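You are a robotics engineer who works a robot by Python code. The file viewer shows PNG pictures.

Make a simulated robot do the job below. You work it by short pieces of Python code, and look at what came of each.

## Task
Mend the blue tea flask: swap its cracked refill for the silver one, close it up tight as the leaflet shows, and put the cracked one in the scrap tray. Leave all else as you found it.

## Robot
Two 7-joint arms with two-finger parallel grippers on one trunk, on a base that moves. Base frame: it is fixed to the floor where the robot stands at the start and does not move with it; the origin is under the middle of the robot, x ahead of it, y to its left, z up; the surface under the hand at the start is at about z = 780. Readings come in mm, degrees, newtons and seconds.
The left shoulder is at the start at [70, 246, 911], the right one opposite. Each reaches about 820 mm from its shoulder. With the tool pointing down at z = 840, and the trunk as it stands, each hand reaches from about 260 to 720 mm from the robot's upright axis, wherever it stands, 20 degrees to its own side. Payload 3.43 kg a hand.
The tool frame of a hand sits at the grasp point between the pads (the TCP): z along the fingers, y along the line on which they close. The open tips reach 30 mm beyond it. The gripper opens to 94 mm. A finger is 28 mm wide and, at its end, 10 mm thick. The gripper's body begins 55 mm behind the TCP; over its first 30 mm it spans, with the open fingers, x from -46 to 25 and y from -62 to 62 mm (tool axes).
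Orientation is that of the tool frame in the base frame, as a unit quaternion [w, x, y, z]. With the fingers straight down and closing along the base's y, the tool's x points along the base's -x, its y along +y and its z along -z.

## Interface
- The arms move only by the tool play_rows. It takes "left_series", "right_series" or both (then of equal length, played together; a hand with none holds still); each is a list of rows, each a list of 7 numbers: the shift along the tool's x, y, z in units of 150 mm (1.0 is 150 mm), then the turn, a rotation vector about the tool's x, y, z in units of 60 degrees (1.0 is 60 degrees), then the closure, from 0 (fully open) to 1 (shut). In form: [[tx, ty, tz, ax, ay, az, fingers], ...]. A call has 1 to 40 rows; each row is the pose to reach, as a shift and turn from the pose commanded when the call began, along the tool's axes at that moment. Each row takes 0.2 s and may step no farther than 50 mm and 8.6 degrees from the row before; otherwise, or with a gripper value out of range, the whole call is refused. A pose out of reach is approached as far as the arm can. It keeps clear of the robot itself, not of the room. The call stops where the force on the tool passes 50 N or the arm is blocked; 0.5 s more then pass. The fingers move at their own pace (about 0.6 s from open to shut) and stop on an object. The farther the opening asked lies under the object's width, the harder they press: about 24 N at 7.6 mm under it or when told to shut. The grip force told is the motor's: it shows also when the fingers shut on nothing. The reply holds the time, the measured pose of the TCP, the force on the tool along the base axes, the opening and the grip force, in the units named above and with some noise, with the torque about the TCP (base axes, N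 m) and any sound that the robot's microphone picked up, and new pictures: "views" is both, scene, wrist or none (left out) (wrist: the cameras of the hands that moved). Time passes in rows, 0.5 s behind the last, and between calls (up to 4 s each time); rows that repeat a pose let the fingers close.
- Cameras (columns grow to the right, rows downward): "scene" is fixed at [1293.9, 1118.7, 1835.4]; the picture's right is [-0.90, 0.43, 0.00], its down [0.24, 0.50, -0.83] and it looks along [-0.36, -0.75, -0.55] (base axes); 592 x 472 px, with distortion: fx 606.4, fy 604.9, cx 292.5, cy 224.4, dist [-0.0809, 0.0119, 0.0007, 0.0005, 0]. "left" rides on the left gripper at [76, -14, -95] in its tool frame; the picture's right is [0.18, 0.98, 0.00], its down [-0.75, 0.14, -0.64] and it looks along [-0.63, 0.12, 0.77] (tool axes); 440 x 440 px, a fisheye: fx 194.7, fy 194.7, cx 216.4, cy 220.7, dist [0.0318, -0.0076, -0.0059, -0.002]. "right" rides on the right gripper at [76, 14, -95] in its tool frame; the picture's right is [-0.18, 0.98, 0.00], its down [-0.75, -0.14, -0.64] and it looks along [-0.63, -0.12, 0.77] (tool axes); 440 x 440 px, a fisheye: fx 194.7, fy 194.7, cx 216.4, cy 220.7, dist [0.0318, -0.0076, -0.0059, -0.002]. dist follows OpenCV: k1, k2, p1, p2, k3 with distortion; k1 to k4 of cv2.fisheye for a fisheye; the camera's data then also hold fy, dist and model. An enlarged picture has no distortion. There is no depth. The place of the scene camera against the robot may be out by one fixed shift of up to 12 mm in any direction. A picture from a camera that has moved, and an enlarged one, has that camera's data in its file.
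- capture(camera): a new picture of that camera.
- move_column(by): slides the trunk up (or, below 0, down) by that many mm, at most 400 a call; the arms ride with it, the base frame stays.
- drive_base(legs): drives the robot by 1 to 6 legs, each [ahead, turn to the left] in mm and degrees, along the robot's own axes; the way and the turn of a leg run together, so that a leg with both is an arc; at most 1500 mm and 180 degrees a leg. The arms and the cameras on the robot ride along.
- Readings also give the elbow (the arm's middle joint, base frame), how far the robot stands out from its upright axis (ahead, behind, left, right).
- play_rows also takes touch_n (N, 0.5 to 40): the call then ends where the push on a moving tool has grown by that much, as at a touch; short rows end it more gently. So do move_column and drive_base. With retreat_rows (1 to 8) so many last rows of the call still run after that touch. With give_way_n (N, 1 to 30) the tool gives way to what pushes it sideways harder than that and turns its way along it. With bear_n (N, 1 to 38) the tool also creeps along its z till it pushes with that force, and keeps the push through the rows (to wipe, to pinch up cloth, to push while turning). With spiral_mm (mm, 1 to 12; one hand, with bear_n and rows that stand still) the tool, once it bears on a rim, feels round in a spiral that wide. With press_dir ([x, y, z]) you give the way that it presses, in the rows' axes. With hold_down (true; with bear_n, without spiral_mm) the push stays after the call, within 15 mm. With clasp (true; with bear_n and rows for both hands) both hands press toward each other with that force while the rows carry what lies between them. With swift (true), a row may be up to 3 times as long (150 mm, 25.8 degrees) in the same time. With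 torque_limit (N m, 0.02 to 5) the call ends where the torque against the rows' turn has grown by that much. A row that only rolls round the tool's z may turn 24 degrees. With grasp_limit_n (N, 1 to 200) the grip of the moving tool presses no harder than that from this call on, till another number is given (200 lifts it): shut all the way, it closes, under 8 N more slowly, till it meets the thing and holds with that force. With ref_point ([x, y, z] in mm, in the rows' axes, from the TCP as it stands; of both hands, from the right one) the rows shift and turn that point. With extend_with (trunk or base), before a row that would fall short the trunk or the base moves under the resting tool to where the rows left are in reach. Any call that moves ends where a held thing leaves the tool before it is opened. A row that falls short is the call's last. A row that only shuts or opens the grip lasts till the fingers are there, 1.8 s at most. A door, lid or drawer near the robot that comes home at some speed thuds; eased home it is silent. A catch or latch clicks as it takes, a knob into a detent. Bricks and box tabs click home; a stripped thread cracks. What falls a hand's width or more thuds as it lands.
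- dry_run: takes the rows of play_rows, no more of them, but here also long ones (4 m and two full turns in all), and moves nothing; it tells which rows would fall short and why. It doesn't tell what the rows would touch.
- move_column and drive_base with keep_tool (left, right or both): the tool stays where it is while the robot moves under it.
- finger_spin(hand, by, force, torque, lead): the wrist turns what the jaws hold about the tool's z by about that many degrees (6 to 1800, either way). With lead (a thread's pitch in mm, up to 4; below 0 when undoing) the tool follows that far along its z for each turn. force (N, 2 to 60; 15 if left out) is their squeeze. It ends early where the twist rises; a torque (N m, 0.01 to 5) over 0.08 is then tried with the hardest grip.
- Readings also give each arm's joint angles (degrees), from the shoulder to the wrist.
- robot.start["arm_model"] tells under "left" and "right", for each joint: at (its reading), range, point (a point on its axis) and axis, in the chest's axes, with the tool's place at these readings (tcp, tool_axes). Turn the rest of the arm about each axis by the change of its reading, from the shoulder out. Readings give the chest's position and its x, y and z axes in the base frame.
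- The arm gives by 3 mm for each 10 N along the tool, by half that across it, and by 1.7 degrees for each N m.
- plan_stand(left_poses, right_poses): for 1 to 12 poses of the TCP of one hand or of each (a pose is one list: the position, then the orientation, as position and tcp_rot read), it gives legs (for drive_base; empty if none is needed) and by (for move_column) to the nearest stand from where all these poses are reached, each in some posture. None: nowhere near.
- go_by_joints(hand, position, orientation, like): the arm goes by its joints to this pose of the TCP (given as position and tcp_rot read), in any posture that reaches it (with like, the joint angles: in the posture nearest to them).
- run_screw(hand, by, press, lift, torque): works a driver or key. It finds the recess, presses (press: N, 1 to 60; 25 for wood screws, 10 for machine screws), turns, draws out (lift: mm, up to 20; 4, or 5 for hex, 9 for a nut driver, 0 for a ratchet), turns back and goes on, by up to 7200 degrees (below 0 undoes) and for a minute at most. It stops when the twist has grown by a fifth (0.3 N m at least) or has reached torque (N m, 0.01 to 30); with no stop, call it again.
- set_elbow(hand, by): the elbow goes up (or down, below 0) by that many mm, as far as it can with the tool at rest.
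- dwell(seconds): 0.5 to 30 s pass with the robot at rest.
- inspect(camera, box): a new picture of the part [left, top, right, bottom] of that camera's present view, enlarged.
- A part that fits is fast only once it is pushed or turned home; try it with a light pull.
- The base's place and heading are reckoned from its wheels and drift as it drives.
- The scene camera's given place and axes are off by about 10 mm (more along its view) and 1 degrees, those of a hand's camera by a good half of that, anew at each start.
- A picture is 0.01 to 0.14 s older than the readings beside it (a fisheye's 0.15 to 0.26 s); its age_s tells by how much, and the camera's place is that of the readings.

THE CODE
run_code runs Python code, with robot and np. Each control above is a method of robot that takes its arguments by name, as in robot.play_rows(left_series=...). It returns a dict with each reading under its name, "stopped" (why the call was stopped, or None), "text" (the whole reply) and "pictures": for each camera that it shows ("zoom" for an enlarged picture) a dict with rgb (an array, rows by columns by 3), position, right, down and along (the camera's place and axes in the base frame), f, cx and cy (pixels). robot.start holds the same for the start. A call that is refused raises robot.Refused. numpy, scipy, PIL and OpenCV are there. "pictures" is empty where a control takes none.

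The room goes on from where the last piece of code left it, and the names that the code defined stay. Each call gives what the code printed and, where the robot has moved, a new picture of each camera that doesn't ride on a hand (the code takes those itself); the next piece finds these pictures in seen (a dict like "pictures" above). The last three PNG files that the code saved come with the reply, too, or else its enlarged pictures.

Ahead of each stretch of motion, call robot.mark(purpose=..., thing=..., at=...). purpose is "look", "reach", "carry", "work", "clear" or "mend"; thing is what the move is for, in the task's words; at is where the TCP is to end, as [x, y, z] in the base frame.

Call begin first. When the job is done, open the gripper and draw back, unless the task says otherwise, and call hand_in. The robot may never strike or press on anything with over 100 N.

Request:
begin()

```text
The code runs in /workdir/runs/start0.
t: 0.0
left_position: [526.0, 210.0, 1051.1]
left_tcp_rot: [-0.001, 0.001, 1.0, 0.001]
left_contact_force: [0.1, -0.7, 0.9]
left_ft_torque: [0.01, 0.0, 0.0]
left_opening: 93.9
left_grasp_force: 0.1
left_joint angles: [159.5, 1.0, 8.1, 62.9, 36.8, -119.4, 47.4]
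left_elbow: [198.1, 248.9, 1171.6]
right_position: [552.2, -168.9, 1100.2]
right_tcp_rot: [0.0, 0.0, 1.0, 0.0]
right_contact_force: [1.2, -0.4, -0.2]
right_ft_torque: [-0.02, 0.02, 0.03]
right_opening: 94.1
right_grasp_force: 0.0
right_joint angles: [143.7, -2.8, 16.5, 30.0, 54.6, -151.3, 74.5]
right_elbow: [262.2, -225.1, 1129.0]
trunk travel left (down, up): [-491.0, 349.0]
robot x, y, heading: [-1.8, 1.7, -0.4]
stands out: [607.0, 272.0, 309.0, 309.0]
chest position: [-0.3, -0.4, 911.3]
chest axes: [[1.0, 0.0, -0.0002], [0.0, 1.0, 0.0], [0.0002, 0.0, 1.0]]
at 0 s; pictures: scene
```

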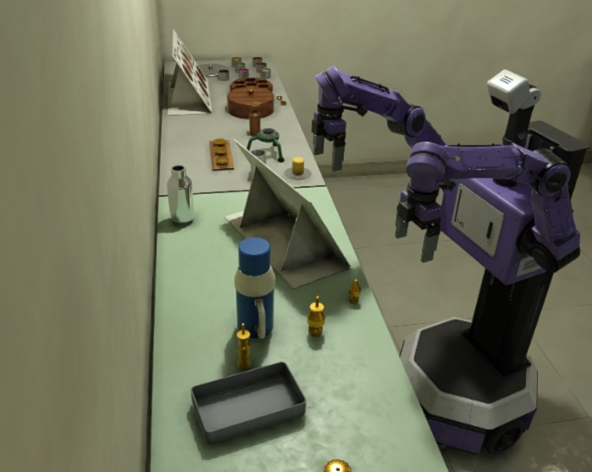

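```python
from PIL import Image
import cv2
def save(p,name,s=1):
    im=Image.fromarray(np.asarray(p['rgb']).astype(np.uint8))
    if s!=1: im=im.resize((int(im.width*s),int(im.height*s)),Image.LANCZOS)
    im.save(name)
print(robot.start.keys())
print(robot.start['arm_model'])
P={}
for c in ['scene','left','right']:
    r=robot.capture(camera=c); P[c]=r['pictures'][c]; save(P[c],c+'.png',2)
    print({k:v for k,v in P[c].items() if k!='rgb'})
```

```text
dict_keys(['stopped', 'text', 't', 'left_position', 'left_tcp_rot', 'left_contact_force', 'left_ft_torque', 'left_opening', 'left_grasp_force', 'left_joint angles', 'left_elbow', 'right_position', 'right_tcp_rot', 'right_contact_force', 'right_ft_torque', 'right_opening', 'right_grasp_force', 'right_joint angles', 'right_elbow', 'trunk travel left (down, up)', 'robot x, y, heading', 'stands out', 'chest position', 'chest axes', 'pictures', 'arm_model'])
{'left': {'at': [159.45, 0.95, 8.14, 62.94, 36.82, -119.43, 47.44], 'range': [[-66.0, 170.0], [-23.0, 147.0], [-147.0, 147.0], [2.0, 144.0], [-164.0, 164.0], [-164.0, 164.0], [-172.0, 172.0]], 'point': [[69.9, 177.1, 0.1], [69.9, 246.3, 0.1], [100.3, 247.7, 81.4], [199.0, 246.9, 260.9], [301.2, 236.5, 303.0], [525.4, 209.6, 330.0], [525.5, 209.6, 275.0]], 'axis': [[0.0, -1.0, 0.0], [-0.9364, 0.0, 0.3509], [-0.3508, -0.0166, -0.9363], [0.1267, 0.9898, -0.065], [-0.9858, 0.1184, -0.1187], [-0.6379, -0.5859, 0.4999], [-0.0004, -0.0001, 1.0]], 'slides': [False, False, False, False, False, False, False], 'tcp': [525.5, 209.6, 140.0], 'tool_axes': [[-1.0, -0.0001, -0.0004], [-0.0001, 1.0, 0.0001], [0.0004, 0.0001, -1.0]]}, 'right': {'at': [143.73, -2.76, 16.55, 30.02, 54.6, -151.28, 74.5], 'range': [[-66.0, 170.0], [-23.0, 147.0], [-147.0, 147.0], [2.0, 144.0], [-164.0, 164.0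], [-164.0, 164.0], [-172.0, 172.0]], 'point': [[69.9, -177.1, 0.1], [69.9, -246.3, 0.1], [121.2, -242.1, 70.0], [263.6, -223.9, 216.1], [348.4, -210.8, 286.6], [551.8, -168.9, 379.4], [551.9, -168.9, 324.4]], 'axis': [[0.0, -1.0, 0.0], [0.8063, 0.0, -0.5915], [0.5908, 0.0482, 0.8054], [-0.257, 0.9575, 0.1312], [0.8942, 0.1841, 0.4081], [0.8349, -0.2313, -0.4994], [0.0008, -0.0003, -1.0]], 'slides': [False, False, False, False, False, False, False], 'tcp': [552.0, -169.0, 189.4], 'tool_axes': [[-1.0, -0.0003, -0.0008], [-0.0003, 1.0, -0.0003], [0.0008, -0.0003, -1.0]]}}
{'position': array([1293.9, 1118.7, 1835.4]), 'right': array([-0.903 ,  0.4297,  0.    ]), 'down': array([ 0.2372,  0.4984, -0.8339]), 'along': array([-0.3583, -0.753 , -0.5519]), 'f': 606.4, 'cx': 292.5, 'cy': 224.4, 'fy': 604.9, 'dist': array([-0.0809,  0.0119,  0.0007,  0.0005,  0.    ]), 'model': 'radial', 'age_s': 0.097}
{'position': array([ 449.3,  195.5, 1145.7]), 'right': array([-1.840e-01,  9.829e-01,  4.000e-04]), 'down': array([0.7542, 0.141 , 0.6413]), 'along': array([ 0.6303,  0.1183, -0.7673]), 'f': 194.7, 'cx': 216.4, 'cy': 220.7, 'fy': 194.7, 'dist': array([ 0.0318, -0.0076, -0.0059, -0.002 ]), 'model': 'fisheye', 'age_s': 0.214}
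{'position': array([ 475.1, -156.3, 1193.3]), 'right': array([1.84e-01, 9.83e-01, 8.00e-04]), 'down': array([ 0.7535, -0.1416,  0.6419]), 'along': array([ 0.6311, -0.1176, -0.7668]), 'f': 194.7, 'cx': 216.4, 'cy': 220.7, 'fy': 194.7, 'dist': array([ 0.0318, -0.0076, -0.0059, -0.002 ]), 'model': 'fisheye', 'age_s': 0.231}
at 0 s; pictures: scene.png, left.png, right.png
```

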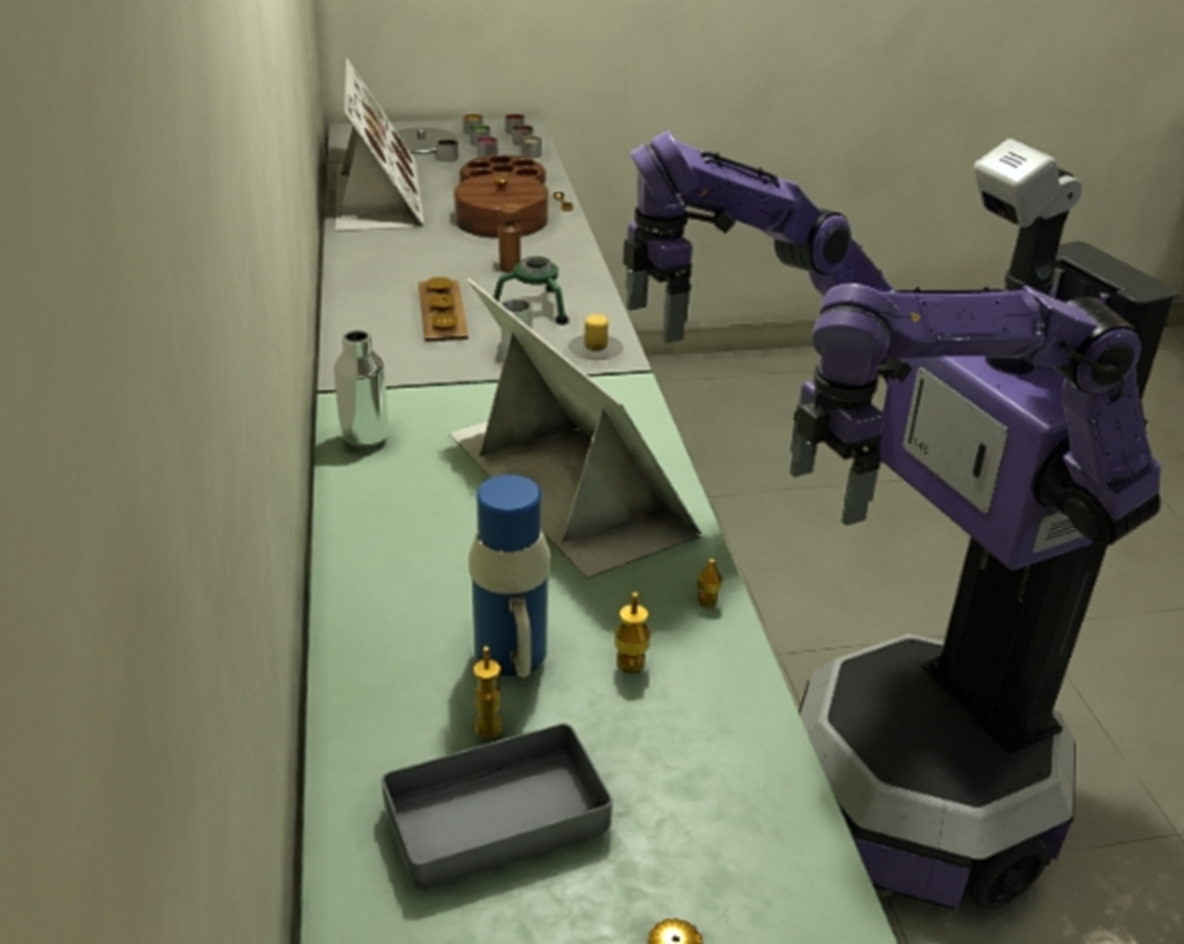

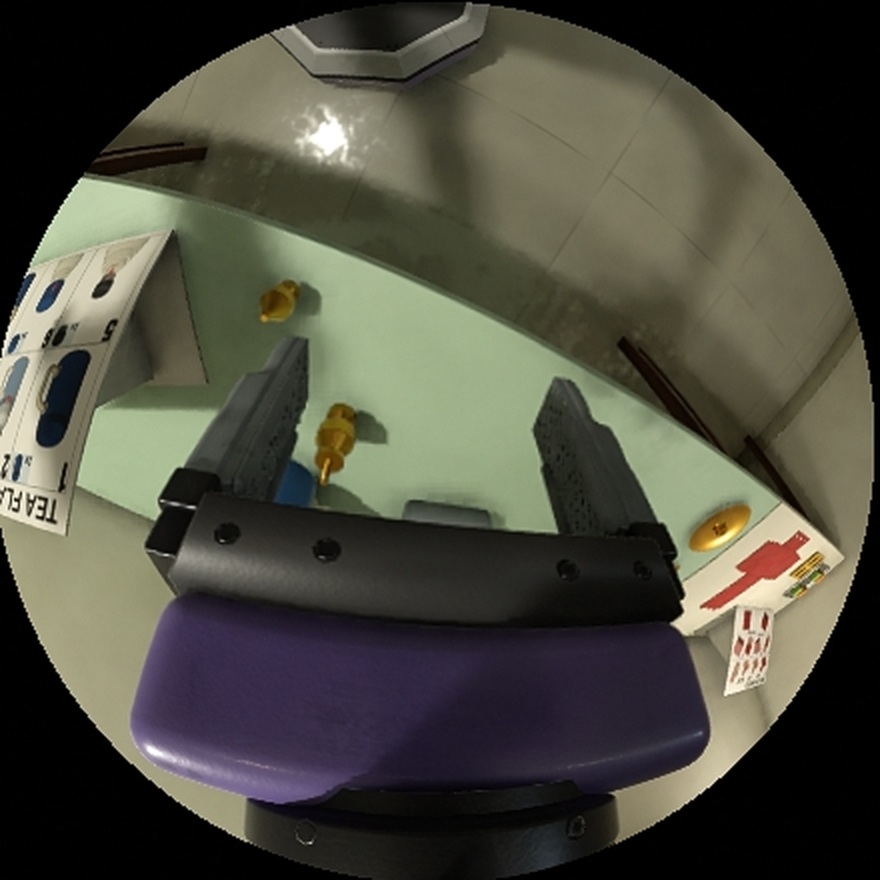

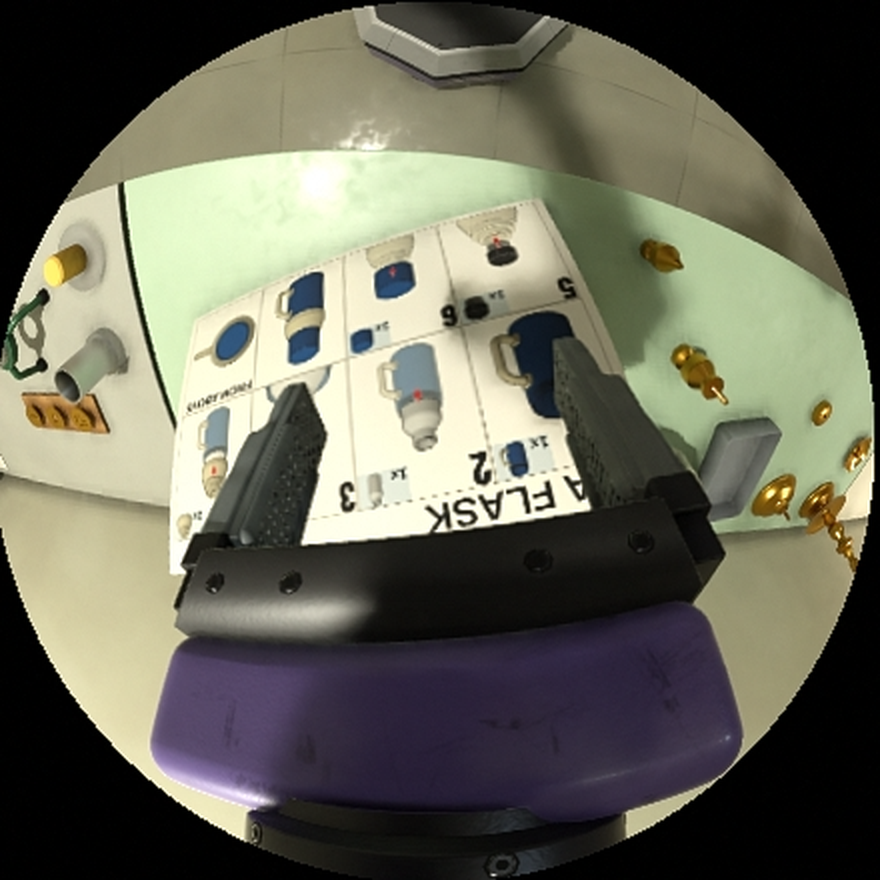

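```python
def insp(cam,box,name,rot=False,s=1):
    r=robot.inspect(camera=cam,box=box); p=r['pictures']['zoom']
    im=Image.fromarray(np.asarray(p['rgb']).astype(np.uint8))
    if rot: im=im.rotate(180)
    if s!=1: im=im.resize((int(im.width*s),int(im.height*s)),Image.LANCZOS)
    im.save(name); return p
p=insp('right',[75,90,315,290],'a.png',True,2); print(p['rgb'].shape,{k:v for k,v in p.items() if k!='rgb'})
p=insp('right',[165,95,295,185],'b.png',True,2)
p=insp('right',[80,120,180,280],'c.png',True,2)
```

```text
(440, 440, 3) {'position': array([ 475.1, -156.3, 1193.3]), 'right': array([1.84e-01, 9.83e-01, 8.00e-04]), 'down': array([ 0.7535, -0.1416,  0.6419]), 'along': array([ 0.6311, -0.1176, -0.7668]), 'f': 253.7, 'cx': 273.4, 'cy': 289.1, 'age_s': 0.231}
at 0 s; pictures: a.png, b.png, c.png
```

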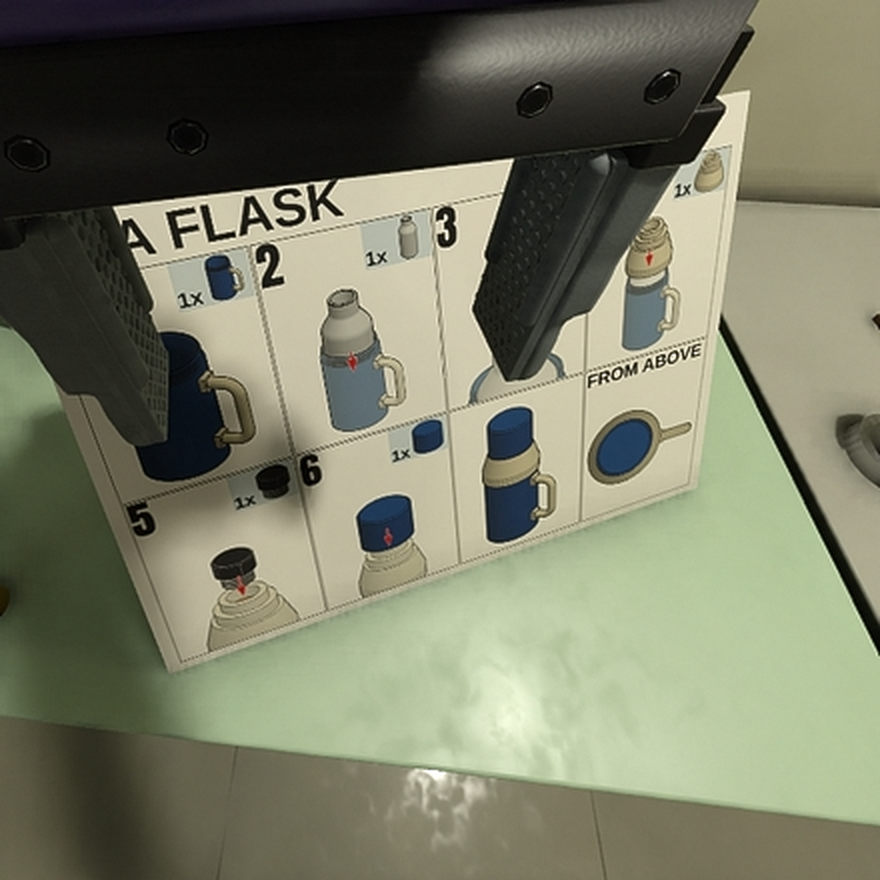

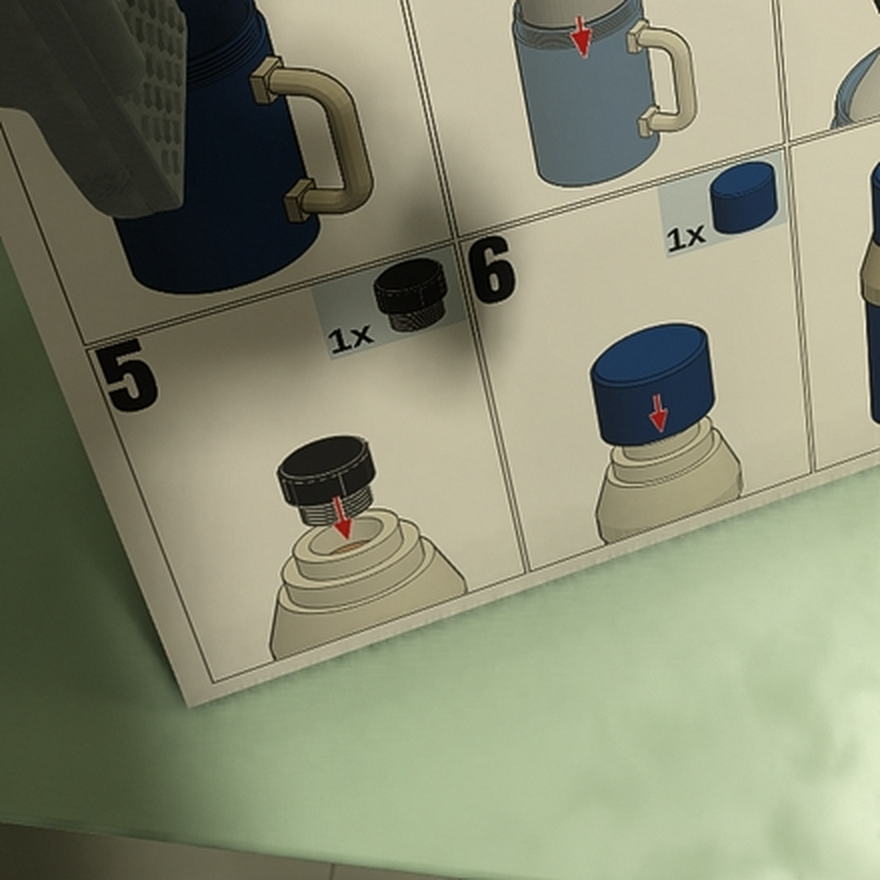

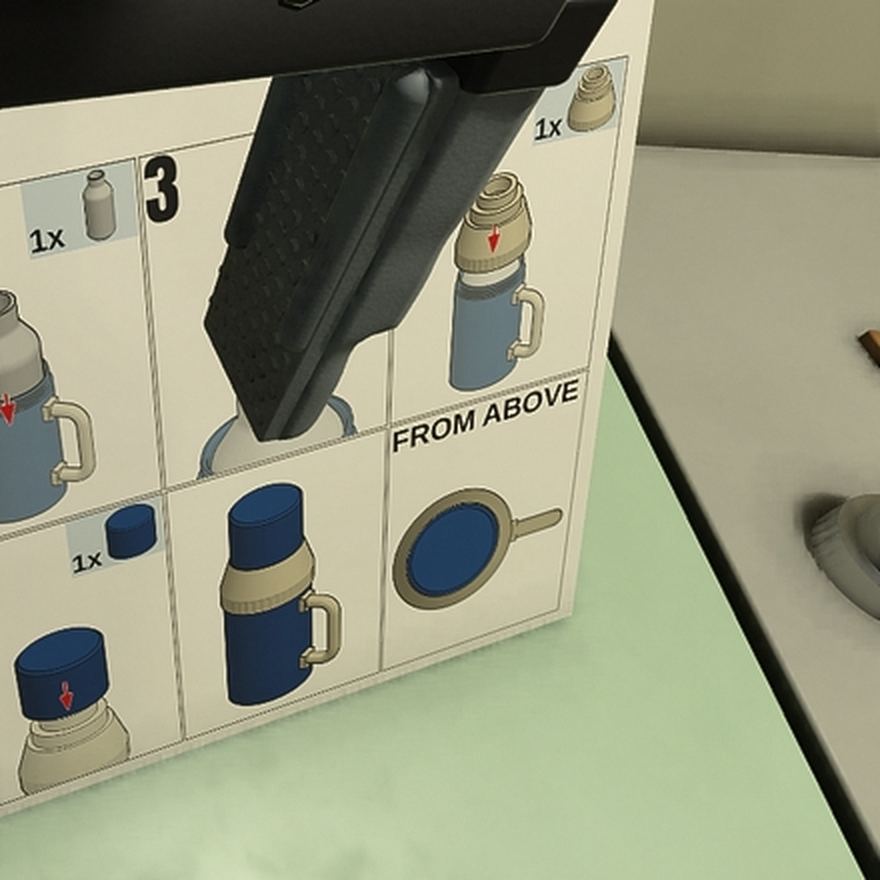

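```python
p=insp('left',[0,110,100,270],'a.png',True,2)
zf=insp('scene',[200,230,320,350],'b.png',False,2)
zr=insp('scene',[140,155,220,235],'c.png',False,2)
print(zf['rgb'].shape,{k:v for k,v in zf.items() if k!='rgb'})
print(zr['rgb'].shape,{k:v for k,v in zr.items() if k!='rgb'})
```

```text
(476, 592, 3) {'position': array([1293.9, 1118.7, 1835.4]), 'right': array([-0.903 ,  0.4297,  0.    ]), 'down': array([ 0.2372,  0.4984, -0.8339]), 'along': array([-0.3583, -0.753 , -0.5519]), 'f': 2386.3, 'cx': 424.7, 'cy': -22.1, 'age_s': 0.097}
(476, 592, 3) {'position': array([1293.9, 1118.7, 1835.4]), 'right': array([-0.903 ,  0.4297,  0.    ]), 'down': array([ 0.2372,  0.4984, -0.8339]), 'along': array([-0.3583, -0.753 , -0.5519]), 'f': 3578.2, 'cx': 963.0, 'cy': 413.3, 'age_s': 0.097}
at 0 s; pictures: a.png, b.png, c.png
```

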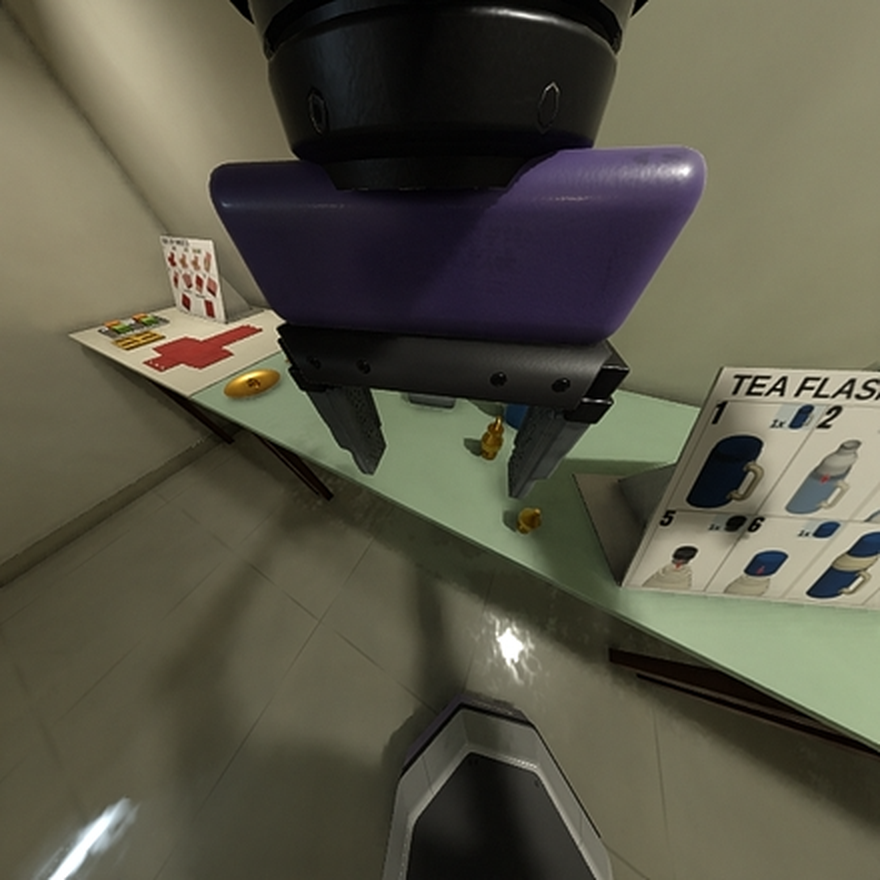

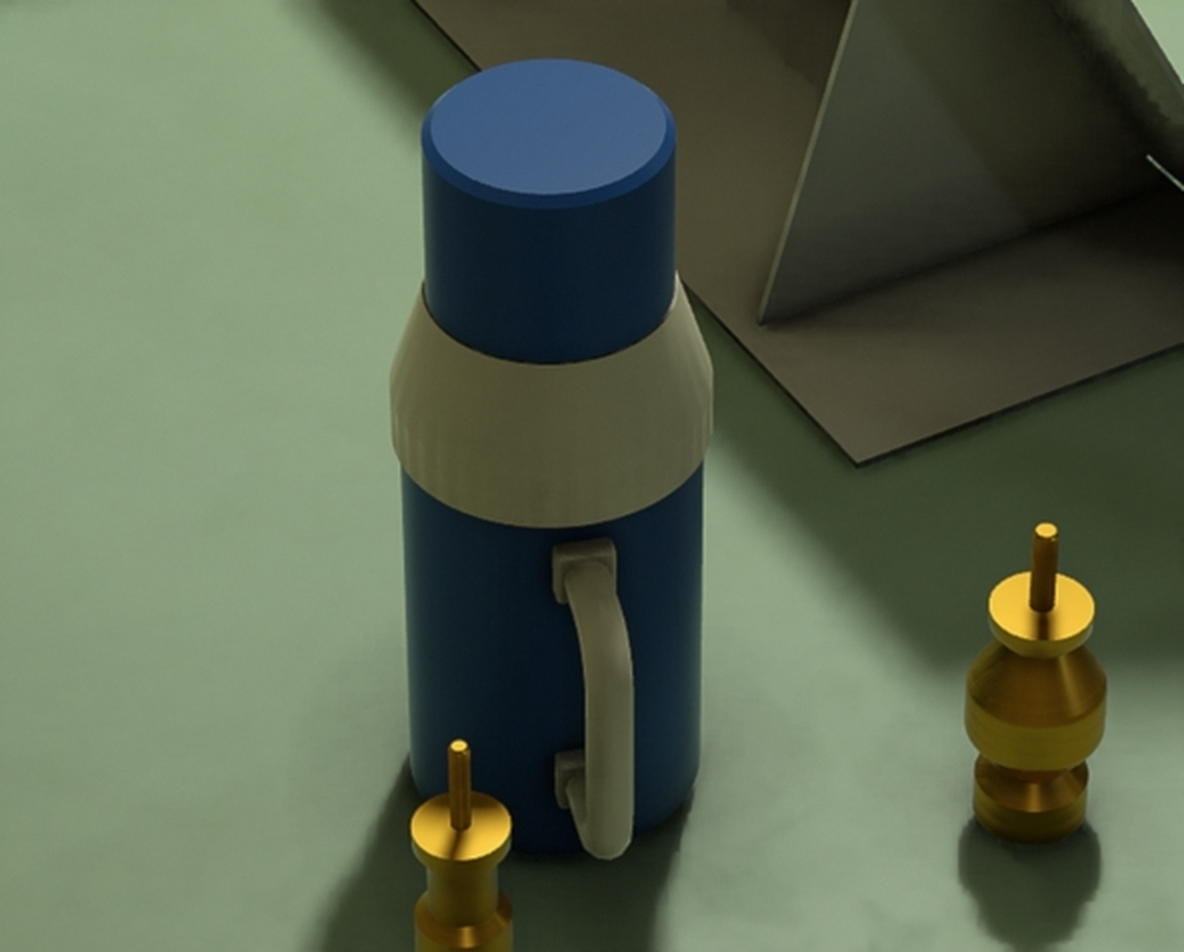

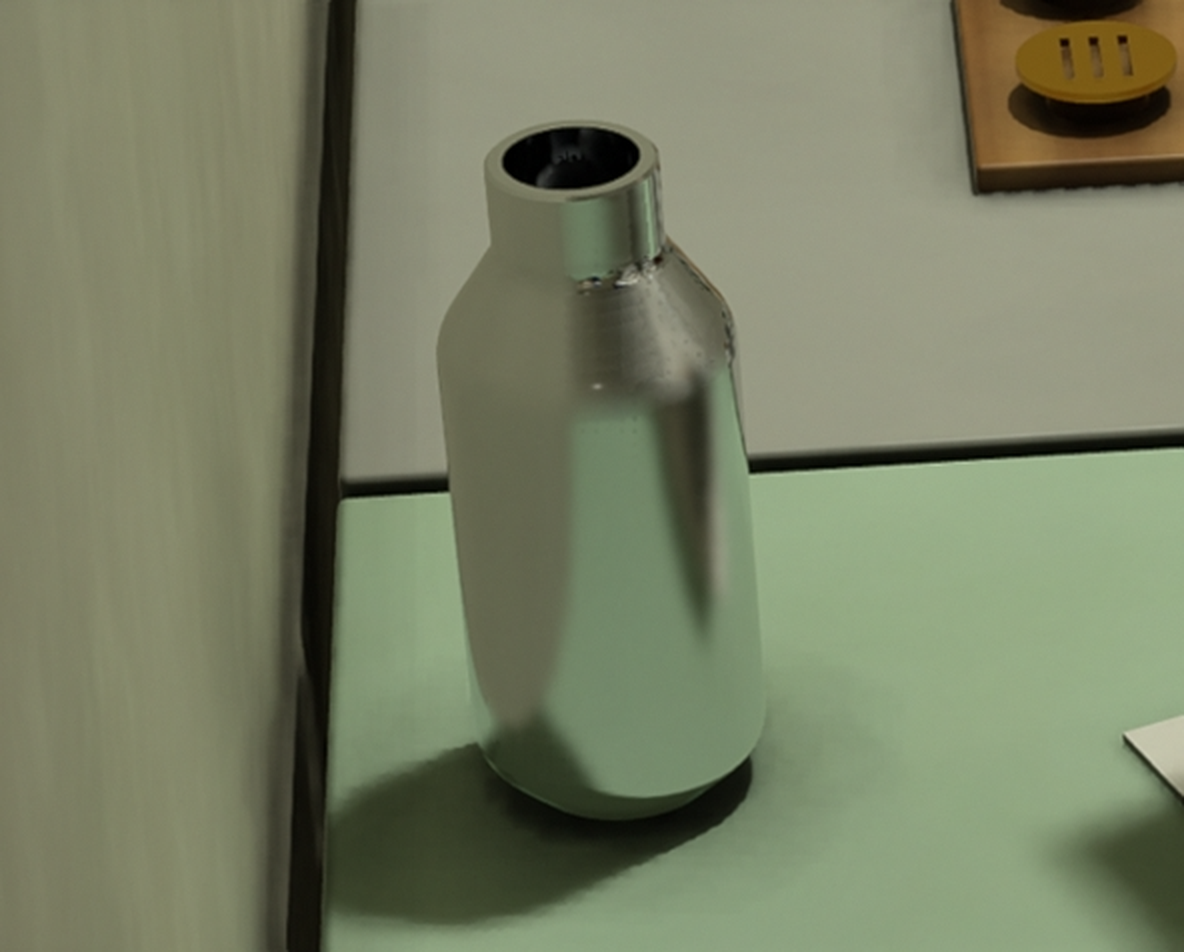

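```python
from scipy.spatial.transform import Rotation as Rot
from scipy.optimize import least_squares
from PIL import ImageDraw
np.set_printoptions(precision=1,suppress=True,linewidth=150)
def ray(p,u,v):
    fx=p['f']; fy=p.get('fy',fx)
    K=np.array([[fx,0,p['cx']],[0,fy,p['cy']],[0,0,1.]])
    if 'dist' in p and p.get('model')=='fisheye':
        xd=(u-p['cx'])/fx; yd=(v-p['cy'])/fy; td=np.hypot(xd,yd); k=p['dist']; t=td
        for _ in range(30):
            f=t*(1+k[0]*t**2+k[1]*t**4+k[2]*t**6+k[3]*t**8)-td
            t-=f/(1+3*k[0]*t**2+5*k[1]*t**4+7*k[2]*t**6+9*k[3]*t**8)
        s=np.sin(t)/max(td,1e-9); d=np.array([xd*s,yd*s,np.cos(t)])
    elif 'dist' in p:
        x,y=cv2.undistortPoints(np.array([[[u,v]]],float),K,np.array(p['dist'],float))[0,0]; d=np.array([x,y,1.])
    else: d=np.array([(u-p['cx'])/fx,(v-p['cy'])/fy,1.])
    w=d[0]*np.array(p['right'])+d[1]*np.array(p['down'])+d[2]*np.array(p['along'])
    return np.array(p['position'],float),w/np.linalg.norm(w)
def onz(p,u,v,z):
    o,d=ray(p,u,v); return o+d*(z-o[2])/d[2]
def proj(p,X):
    X=np.atleast_2d(np.array(X,float))-p['position']
    M=np.array([p['right'],p['down'],p['along']]); c=X@np.linalg.inv(M)
    fx=p['f']; fy=p.get('fy',fx)
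    if 'dist' in p and p.get('model')=='fisheye':
        r=np.hypot(c[:,0],c[:,1]); t=np.arctan2(r,c[:,2]); k=p['dist']
        td=t*(1+k[0]*t**2+k[1]*t**4+k[2]*t**6+k[3]*t**8); x=c[:,0]/r*td; y=c[:,1]/r*td
    else:
        x=c[:,0]/c[:,2]; y=c[:,1]/c[:,2]
        if 'dist' in p:
            k1,k2,p1,p2,k3=p['dist']; r2=x*x+y*y; s=1+k1*r2+k2*r2*r2+k3*r2**3
            x,y=x*s+2*p1*x*y+p2*(r2+2*x*x), y*s+p1*(r2+2*y*y)+2*p2*x*y
    return np.c_[x*fx+p['cx'],y*fy+p['cy']]
def tri(*obs):
    A=np.zeros((3,3)); b=np.zeros(3); rs=[ray(*o) for o in obs]
    for o,d in rs:
        M=np.eye(3)-np.outer(d,d); A+=M; b+=M@o
    X=np.linalg.solve(A,b)
    return X,[float(np.linalg.norm(np.cross(X-o,d))) for o,d in rs]
def h(u,v,s=2): return ((u+.5)/s-.5,(v+.5)/s-.5)
S=P['scene']
for n,(u,v) in dict(tray1=(416,883),tray2=(610,825),edge1=(652,375),edge2=(897,940),back1=(317,395),back2=(302,940),leaf1=(590,577),leaf2=(701,536),leaf3=(452,436),brassA=(630,664),brassB=(709,601),brassC=(488,731),flask=(511,655),refill=(366,437),dish=(675,938)).items():
    print(n,onz(S,*h(u,v),780))
print('brassA tip',tri((zf,*h(1046,530)),(P['left'],*h(323,482)),(P['right'],*h(727,402))))
print('brassB tip',tri((S,*h(712,561)),(P['left'],*h(263,319)),(P['right'],*h(681,267))))
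print('leaf corner',tri((S,*h(701,536)),(P['left'],*h(174,230)),(P['right'],*h(541,198))))
print('leaf top',tri((S,*h(622,407)),(P['left'],*h(67,534))))
print('leaf top2',tri((S,*h(469,280)),(P['right'],*h(171,574))))
```

```text
tray1 [1115.3  336.6  780. ]
tray2 [901.2 354.6 780. ]
edge1 [ 403.4 -483.5  780. ]
edge2 [709.3 606.4 780. ]
back1 [ 948.8 -668.9  780. ]
back2 [1240.3  353.5  780. ]
leaf1 [738.8 -33.6 780. ]
leaf2 [556.6 -48.1 780. ]
leaf3 [ 785.6 -448.4  780. ]
brassA [767.4 141.2 780. ]
brassB [617.9  79.5 780. ]
brassC [969.1 170.4 780. ]
flask [895.1  62.5 780. ]
refill [ 911.6 -505.2  780. ]
dish [905.5 507.7 780. ]
brassA tip (array([746. , 136.6, 878.1]), [12.90705501093664, 3.1089080090533376, 11.252095532823036])
brassB tip (array([596.5,  69.9, 834.6]), [12.806895467106052, 3.4632922955178835, 11.199818736039456])
leaf corner (array([531.4, -60.8, 766.1]), [14.93655034718249, 5.829117073672153, 13.123016701634628])
leaf top (array([ 687. ,  -49. , 1030.8]), [1.0661865683596863, 1.0661865683597447])
leaf top2 (array([ 731.8, -475.8, 1031.7]), [1.2542777804329703, 1.2542777804330267])
at 0 s; pictures: none, as the robot has not moved
```

```python
zl=insp('scene',[380,195,460,275],'a.png',False,2)
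zr2=insp('scene',[295,105,370,180],'b.png',False,2)
zt=insp('scene',[175,315,375,472],'c.png',False,2)
```

```text
at 0 s; pictures: a.png, b.png, c.png
```

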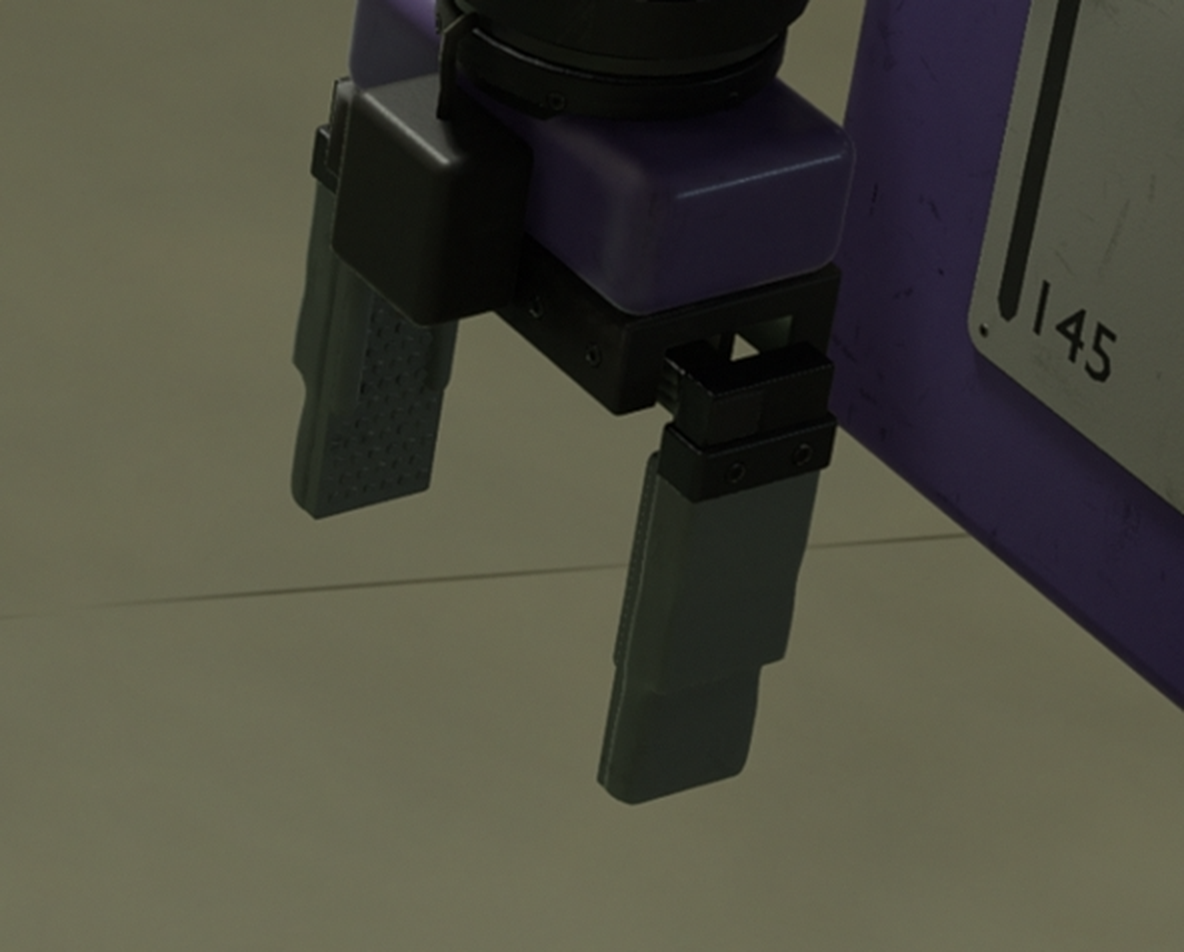

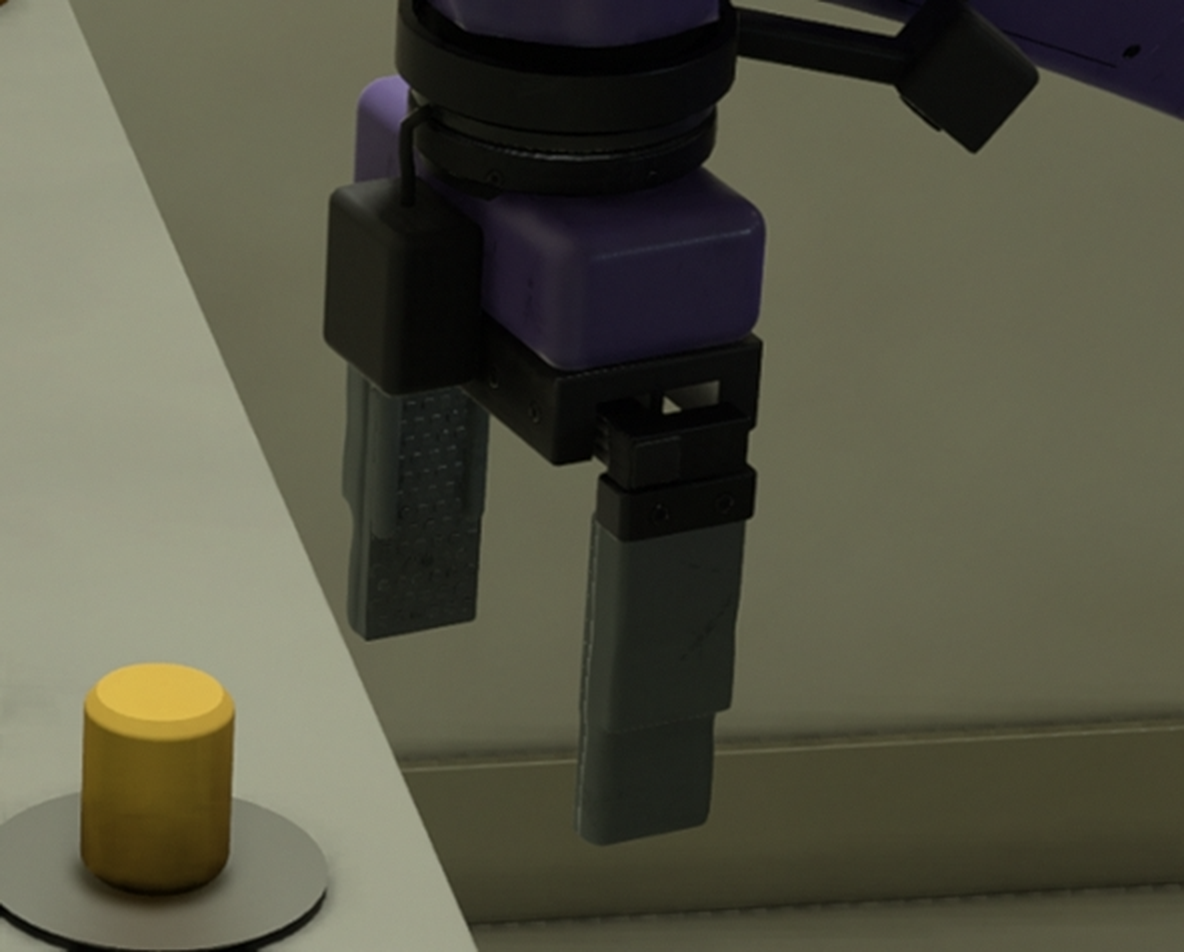

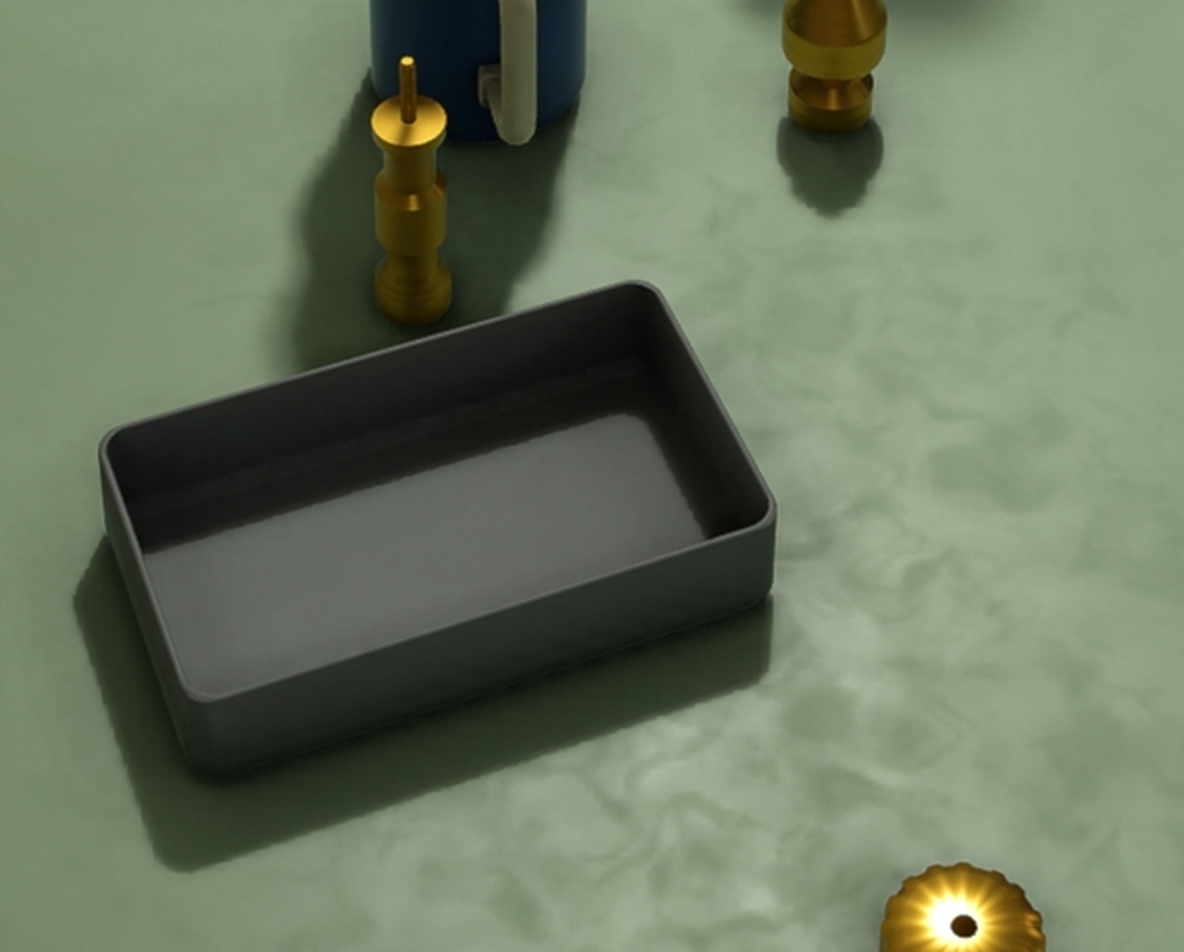

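```python
known=[(zl,h(317,518),(540,163,1021.1)),(zl,h(429,488),(512,163,1021.1)),(zl,h(598,781),(540,257,1021.1)),
(zr2,h(367,639),(566.2,-215.9,1070.2)),(zr2,h(475,620),(538.2,-215.9,1070.2)),(zr2,h(576,828),(566.2,-121.9,1070.2))]
for p,uv,X in known: print(np.array(uv),proj(p,X)[0], (np.array(uv)-proj(p,X)[0])/p['f']*np.linalg.norm(np.array(X)-p['position']))
zL=insp('left',[110,120,330,290],'a.png',False,2)
zR=insp('right',[110,120,330,290],'b.png',False,2)
zR2=insp('right',[300,100,400,220],'c.png',False,2)
for z in (zL,zR,zR2): print({k:v for k,v in z.items() if k!='rgb'})
```

```text
[158.2 258.8] [211.8 234.5] [-21.9   9.9]
[214.2 243.8] [269.6 217.7] [-22.9  10.8]
[298.8 390.2] [352.1 360.1] [-21.   11.8]
[183.2 319.2] [232.3 305.6] [-21.9   6.1]
[237.2 309.8] [287.9 293.3] [-22.8   7.4]
[287.8 413.8] [335.8 396.3] [-20.5   7.5]
{'position': array([ 449.3,  195.5, 1145.7]), 'right': array([-0.2,  1. ,  0. ]), 'down': array([0.8, 0.1, 0.6]), 'along': array([ 0.6,  0.1, -0.8]), 'f': 316.7, 'cx': 210.7, 'cy': 255.4, 'age_s': 0.214}
{'position': array([ 475.1, -156.3, 1193.3]), 'right': array([0.2, 1. , 0. ]), 'down': array([ 0.8, -0.1,  0.6]), 'along': array([ 0.6, -0.1, -0.8]), 'f': 316.7, 'cx': 210.7, 'cy': 255.4, 'age_s': 0.231}
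{'position': array([ 475.1, -156.3, 1193.3]), 'right': array([0.2, 1. , 0. ]), 'down': array([ 0.8, -0.1,  0.6]), 'along': array([ 0.6, -0.1, -0.8]), 'f': 351.5, 'cx': -160.3, 'cy': 417.7, 'age_s': 0.231}
at 0 s; pictures: a.png, b.png, c.png
```

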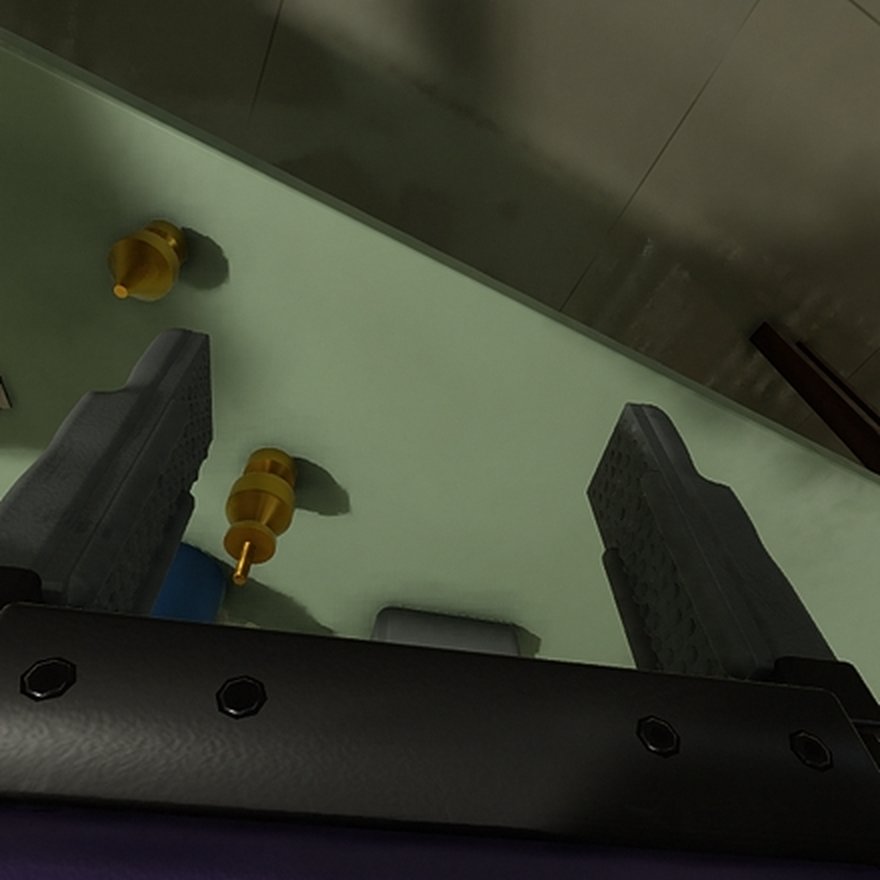

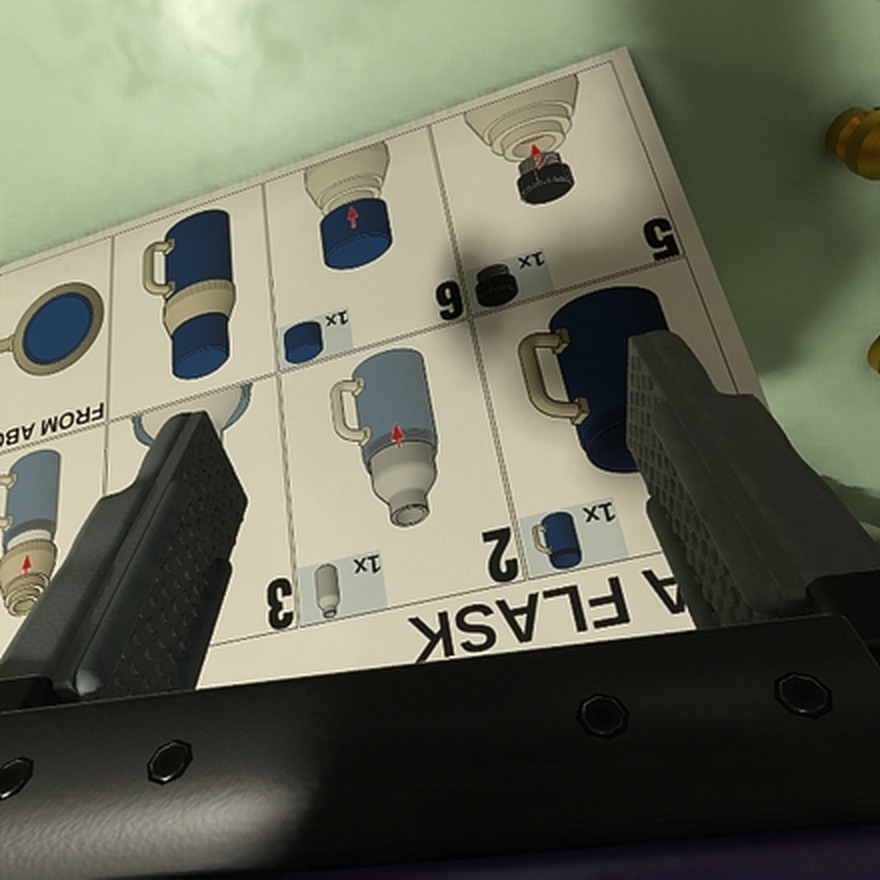

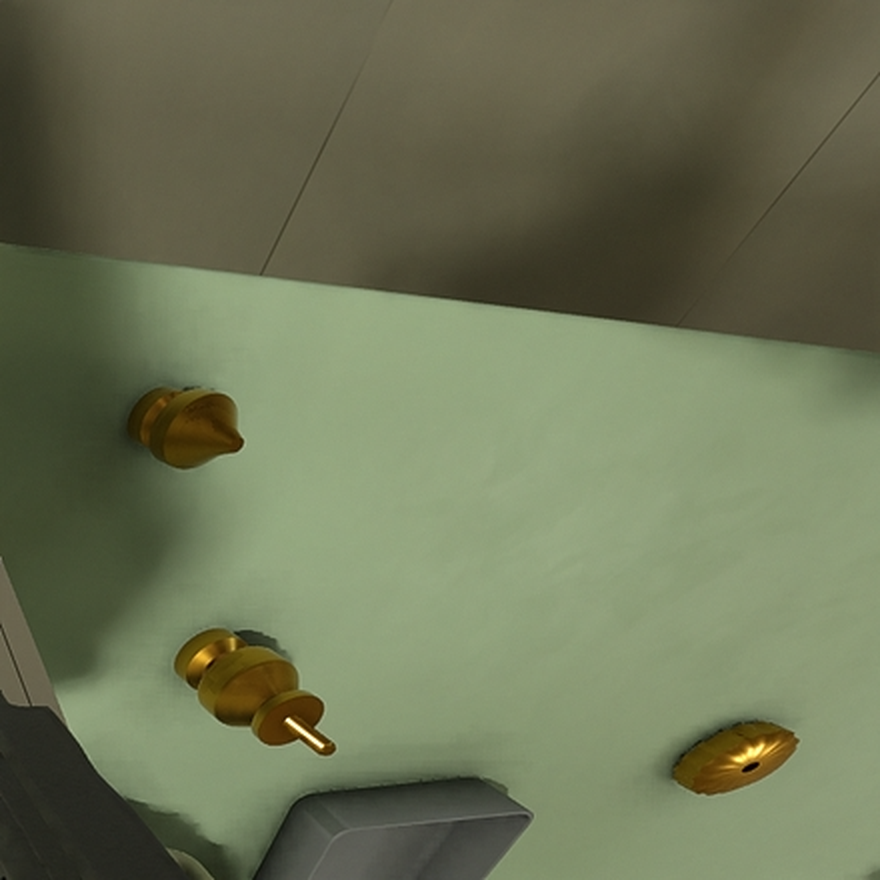

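```python
zb=insp('scene',[285,185,385,310],'a.png',False,2)
CAL={c:np.zeros(6) for c in ['scene','left','right']}
def fix(p,c,cal=None):
    v=(cal or CAL)[c]; q=dict(p)
    M=np.array([p['right'],p['down'],p['along']],float).T
    U,_,Vt=np.linalg.svd(M); M=U@Vt
    M2=M@Rot.from_rotvec(np.radians(v[:3])).as_matrix()
    q['position']=np.array(p['position'],float)+M@v[3:]
    q['right'],q['down'],q['along']=M2.T
    return q
print(zb['f'],zb['cx'],zb['cy'])
zs=insp('scene',[215,130,335,230],'b.png',False,2)
```

```text
2296.9 134.3 149.9
at 0 s; pictures: a.png, b.png
```

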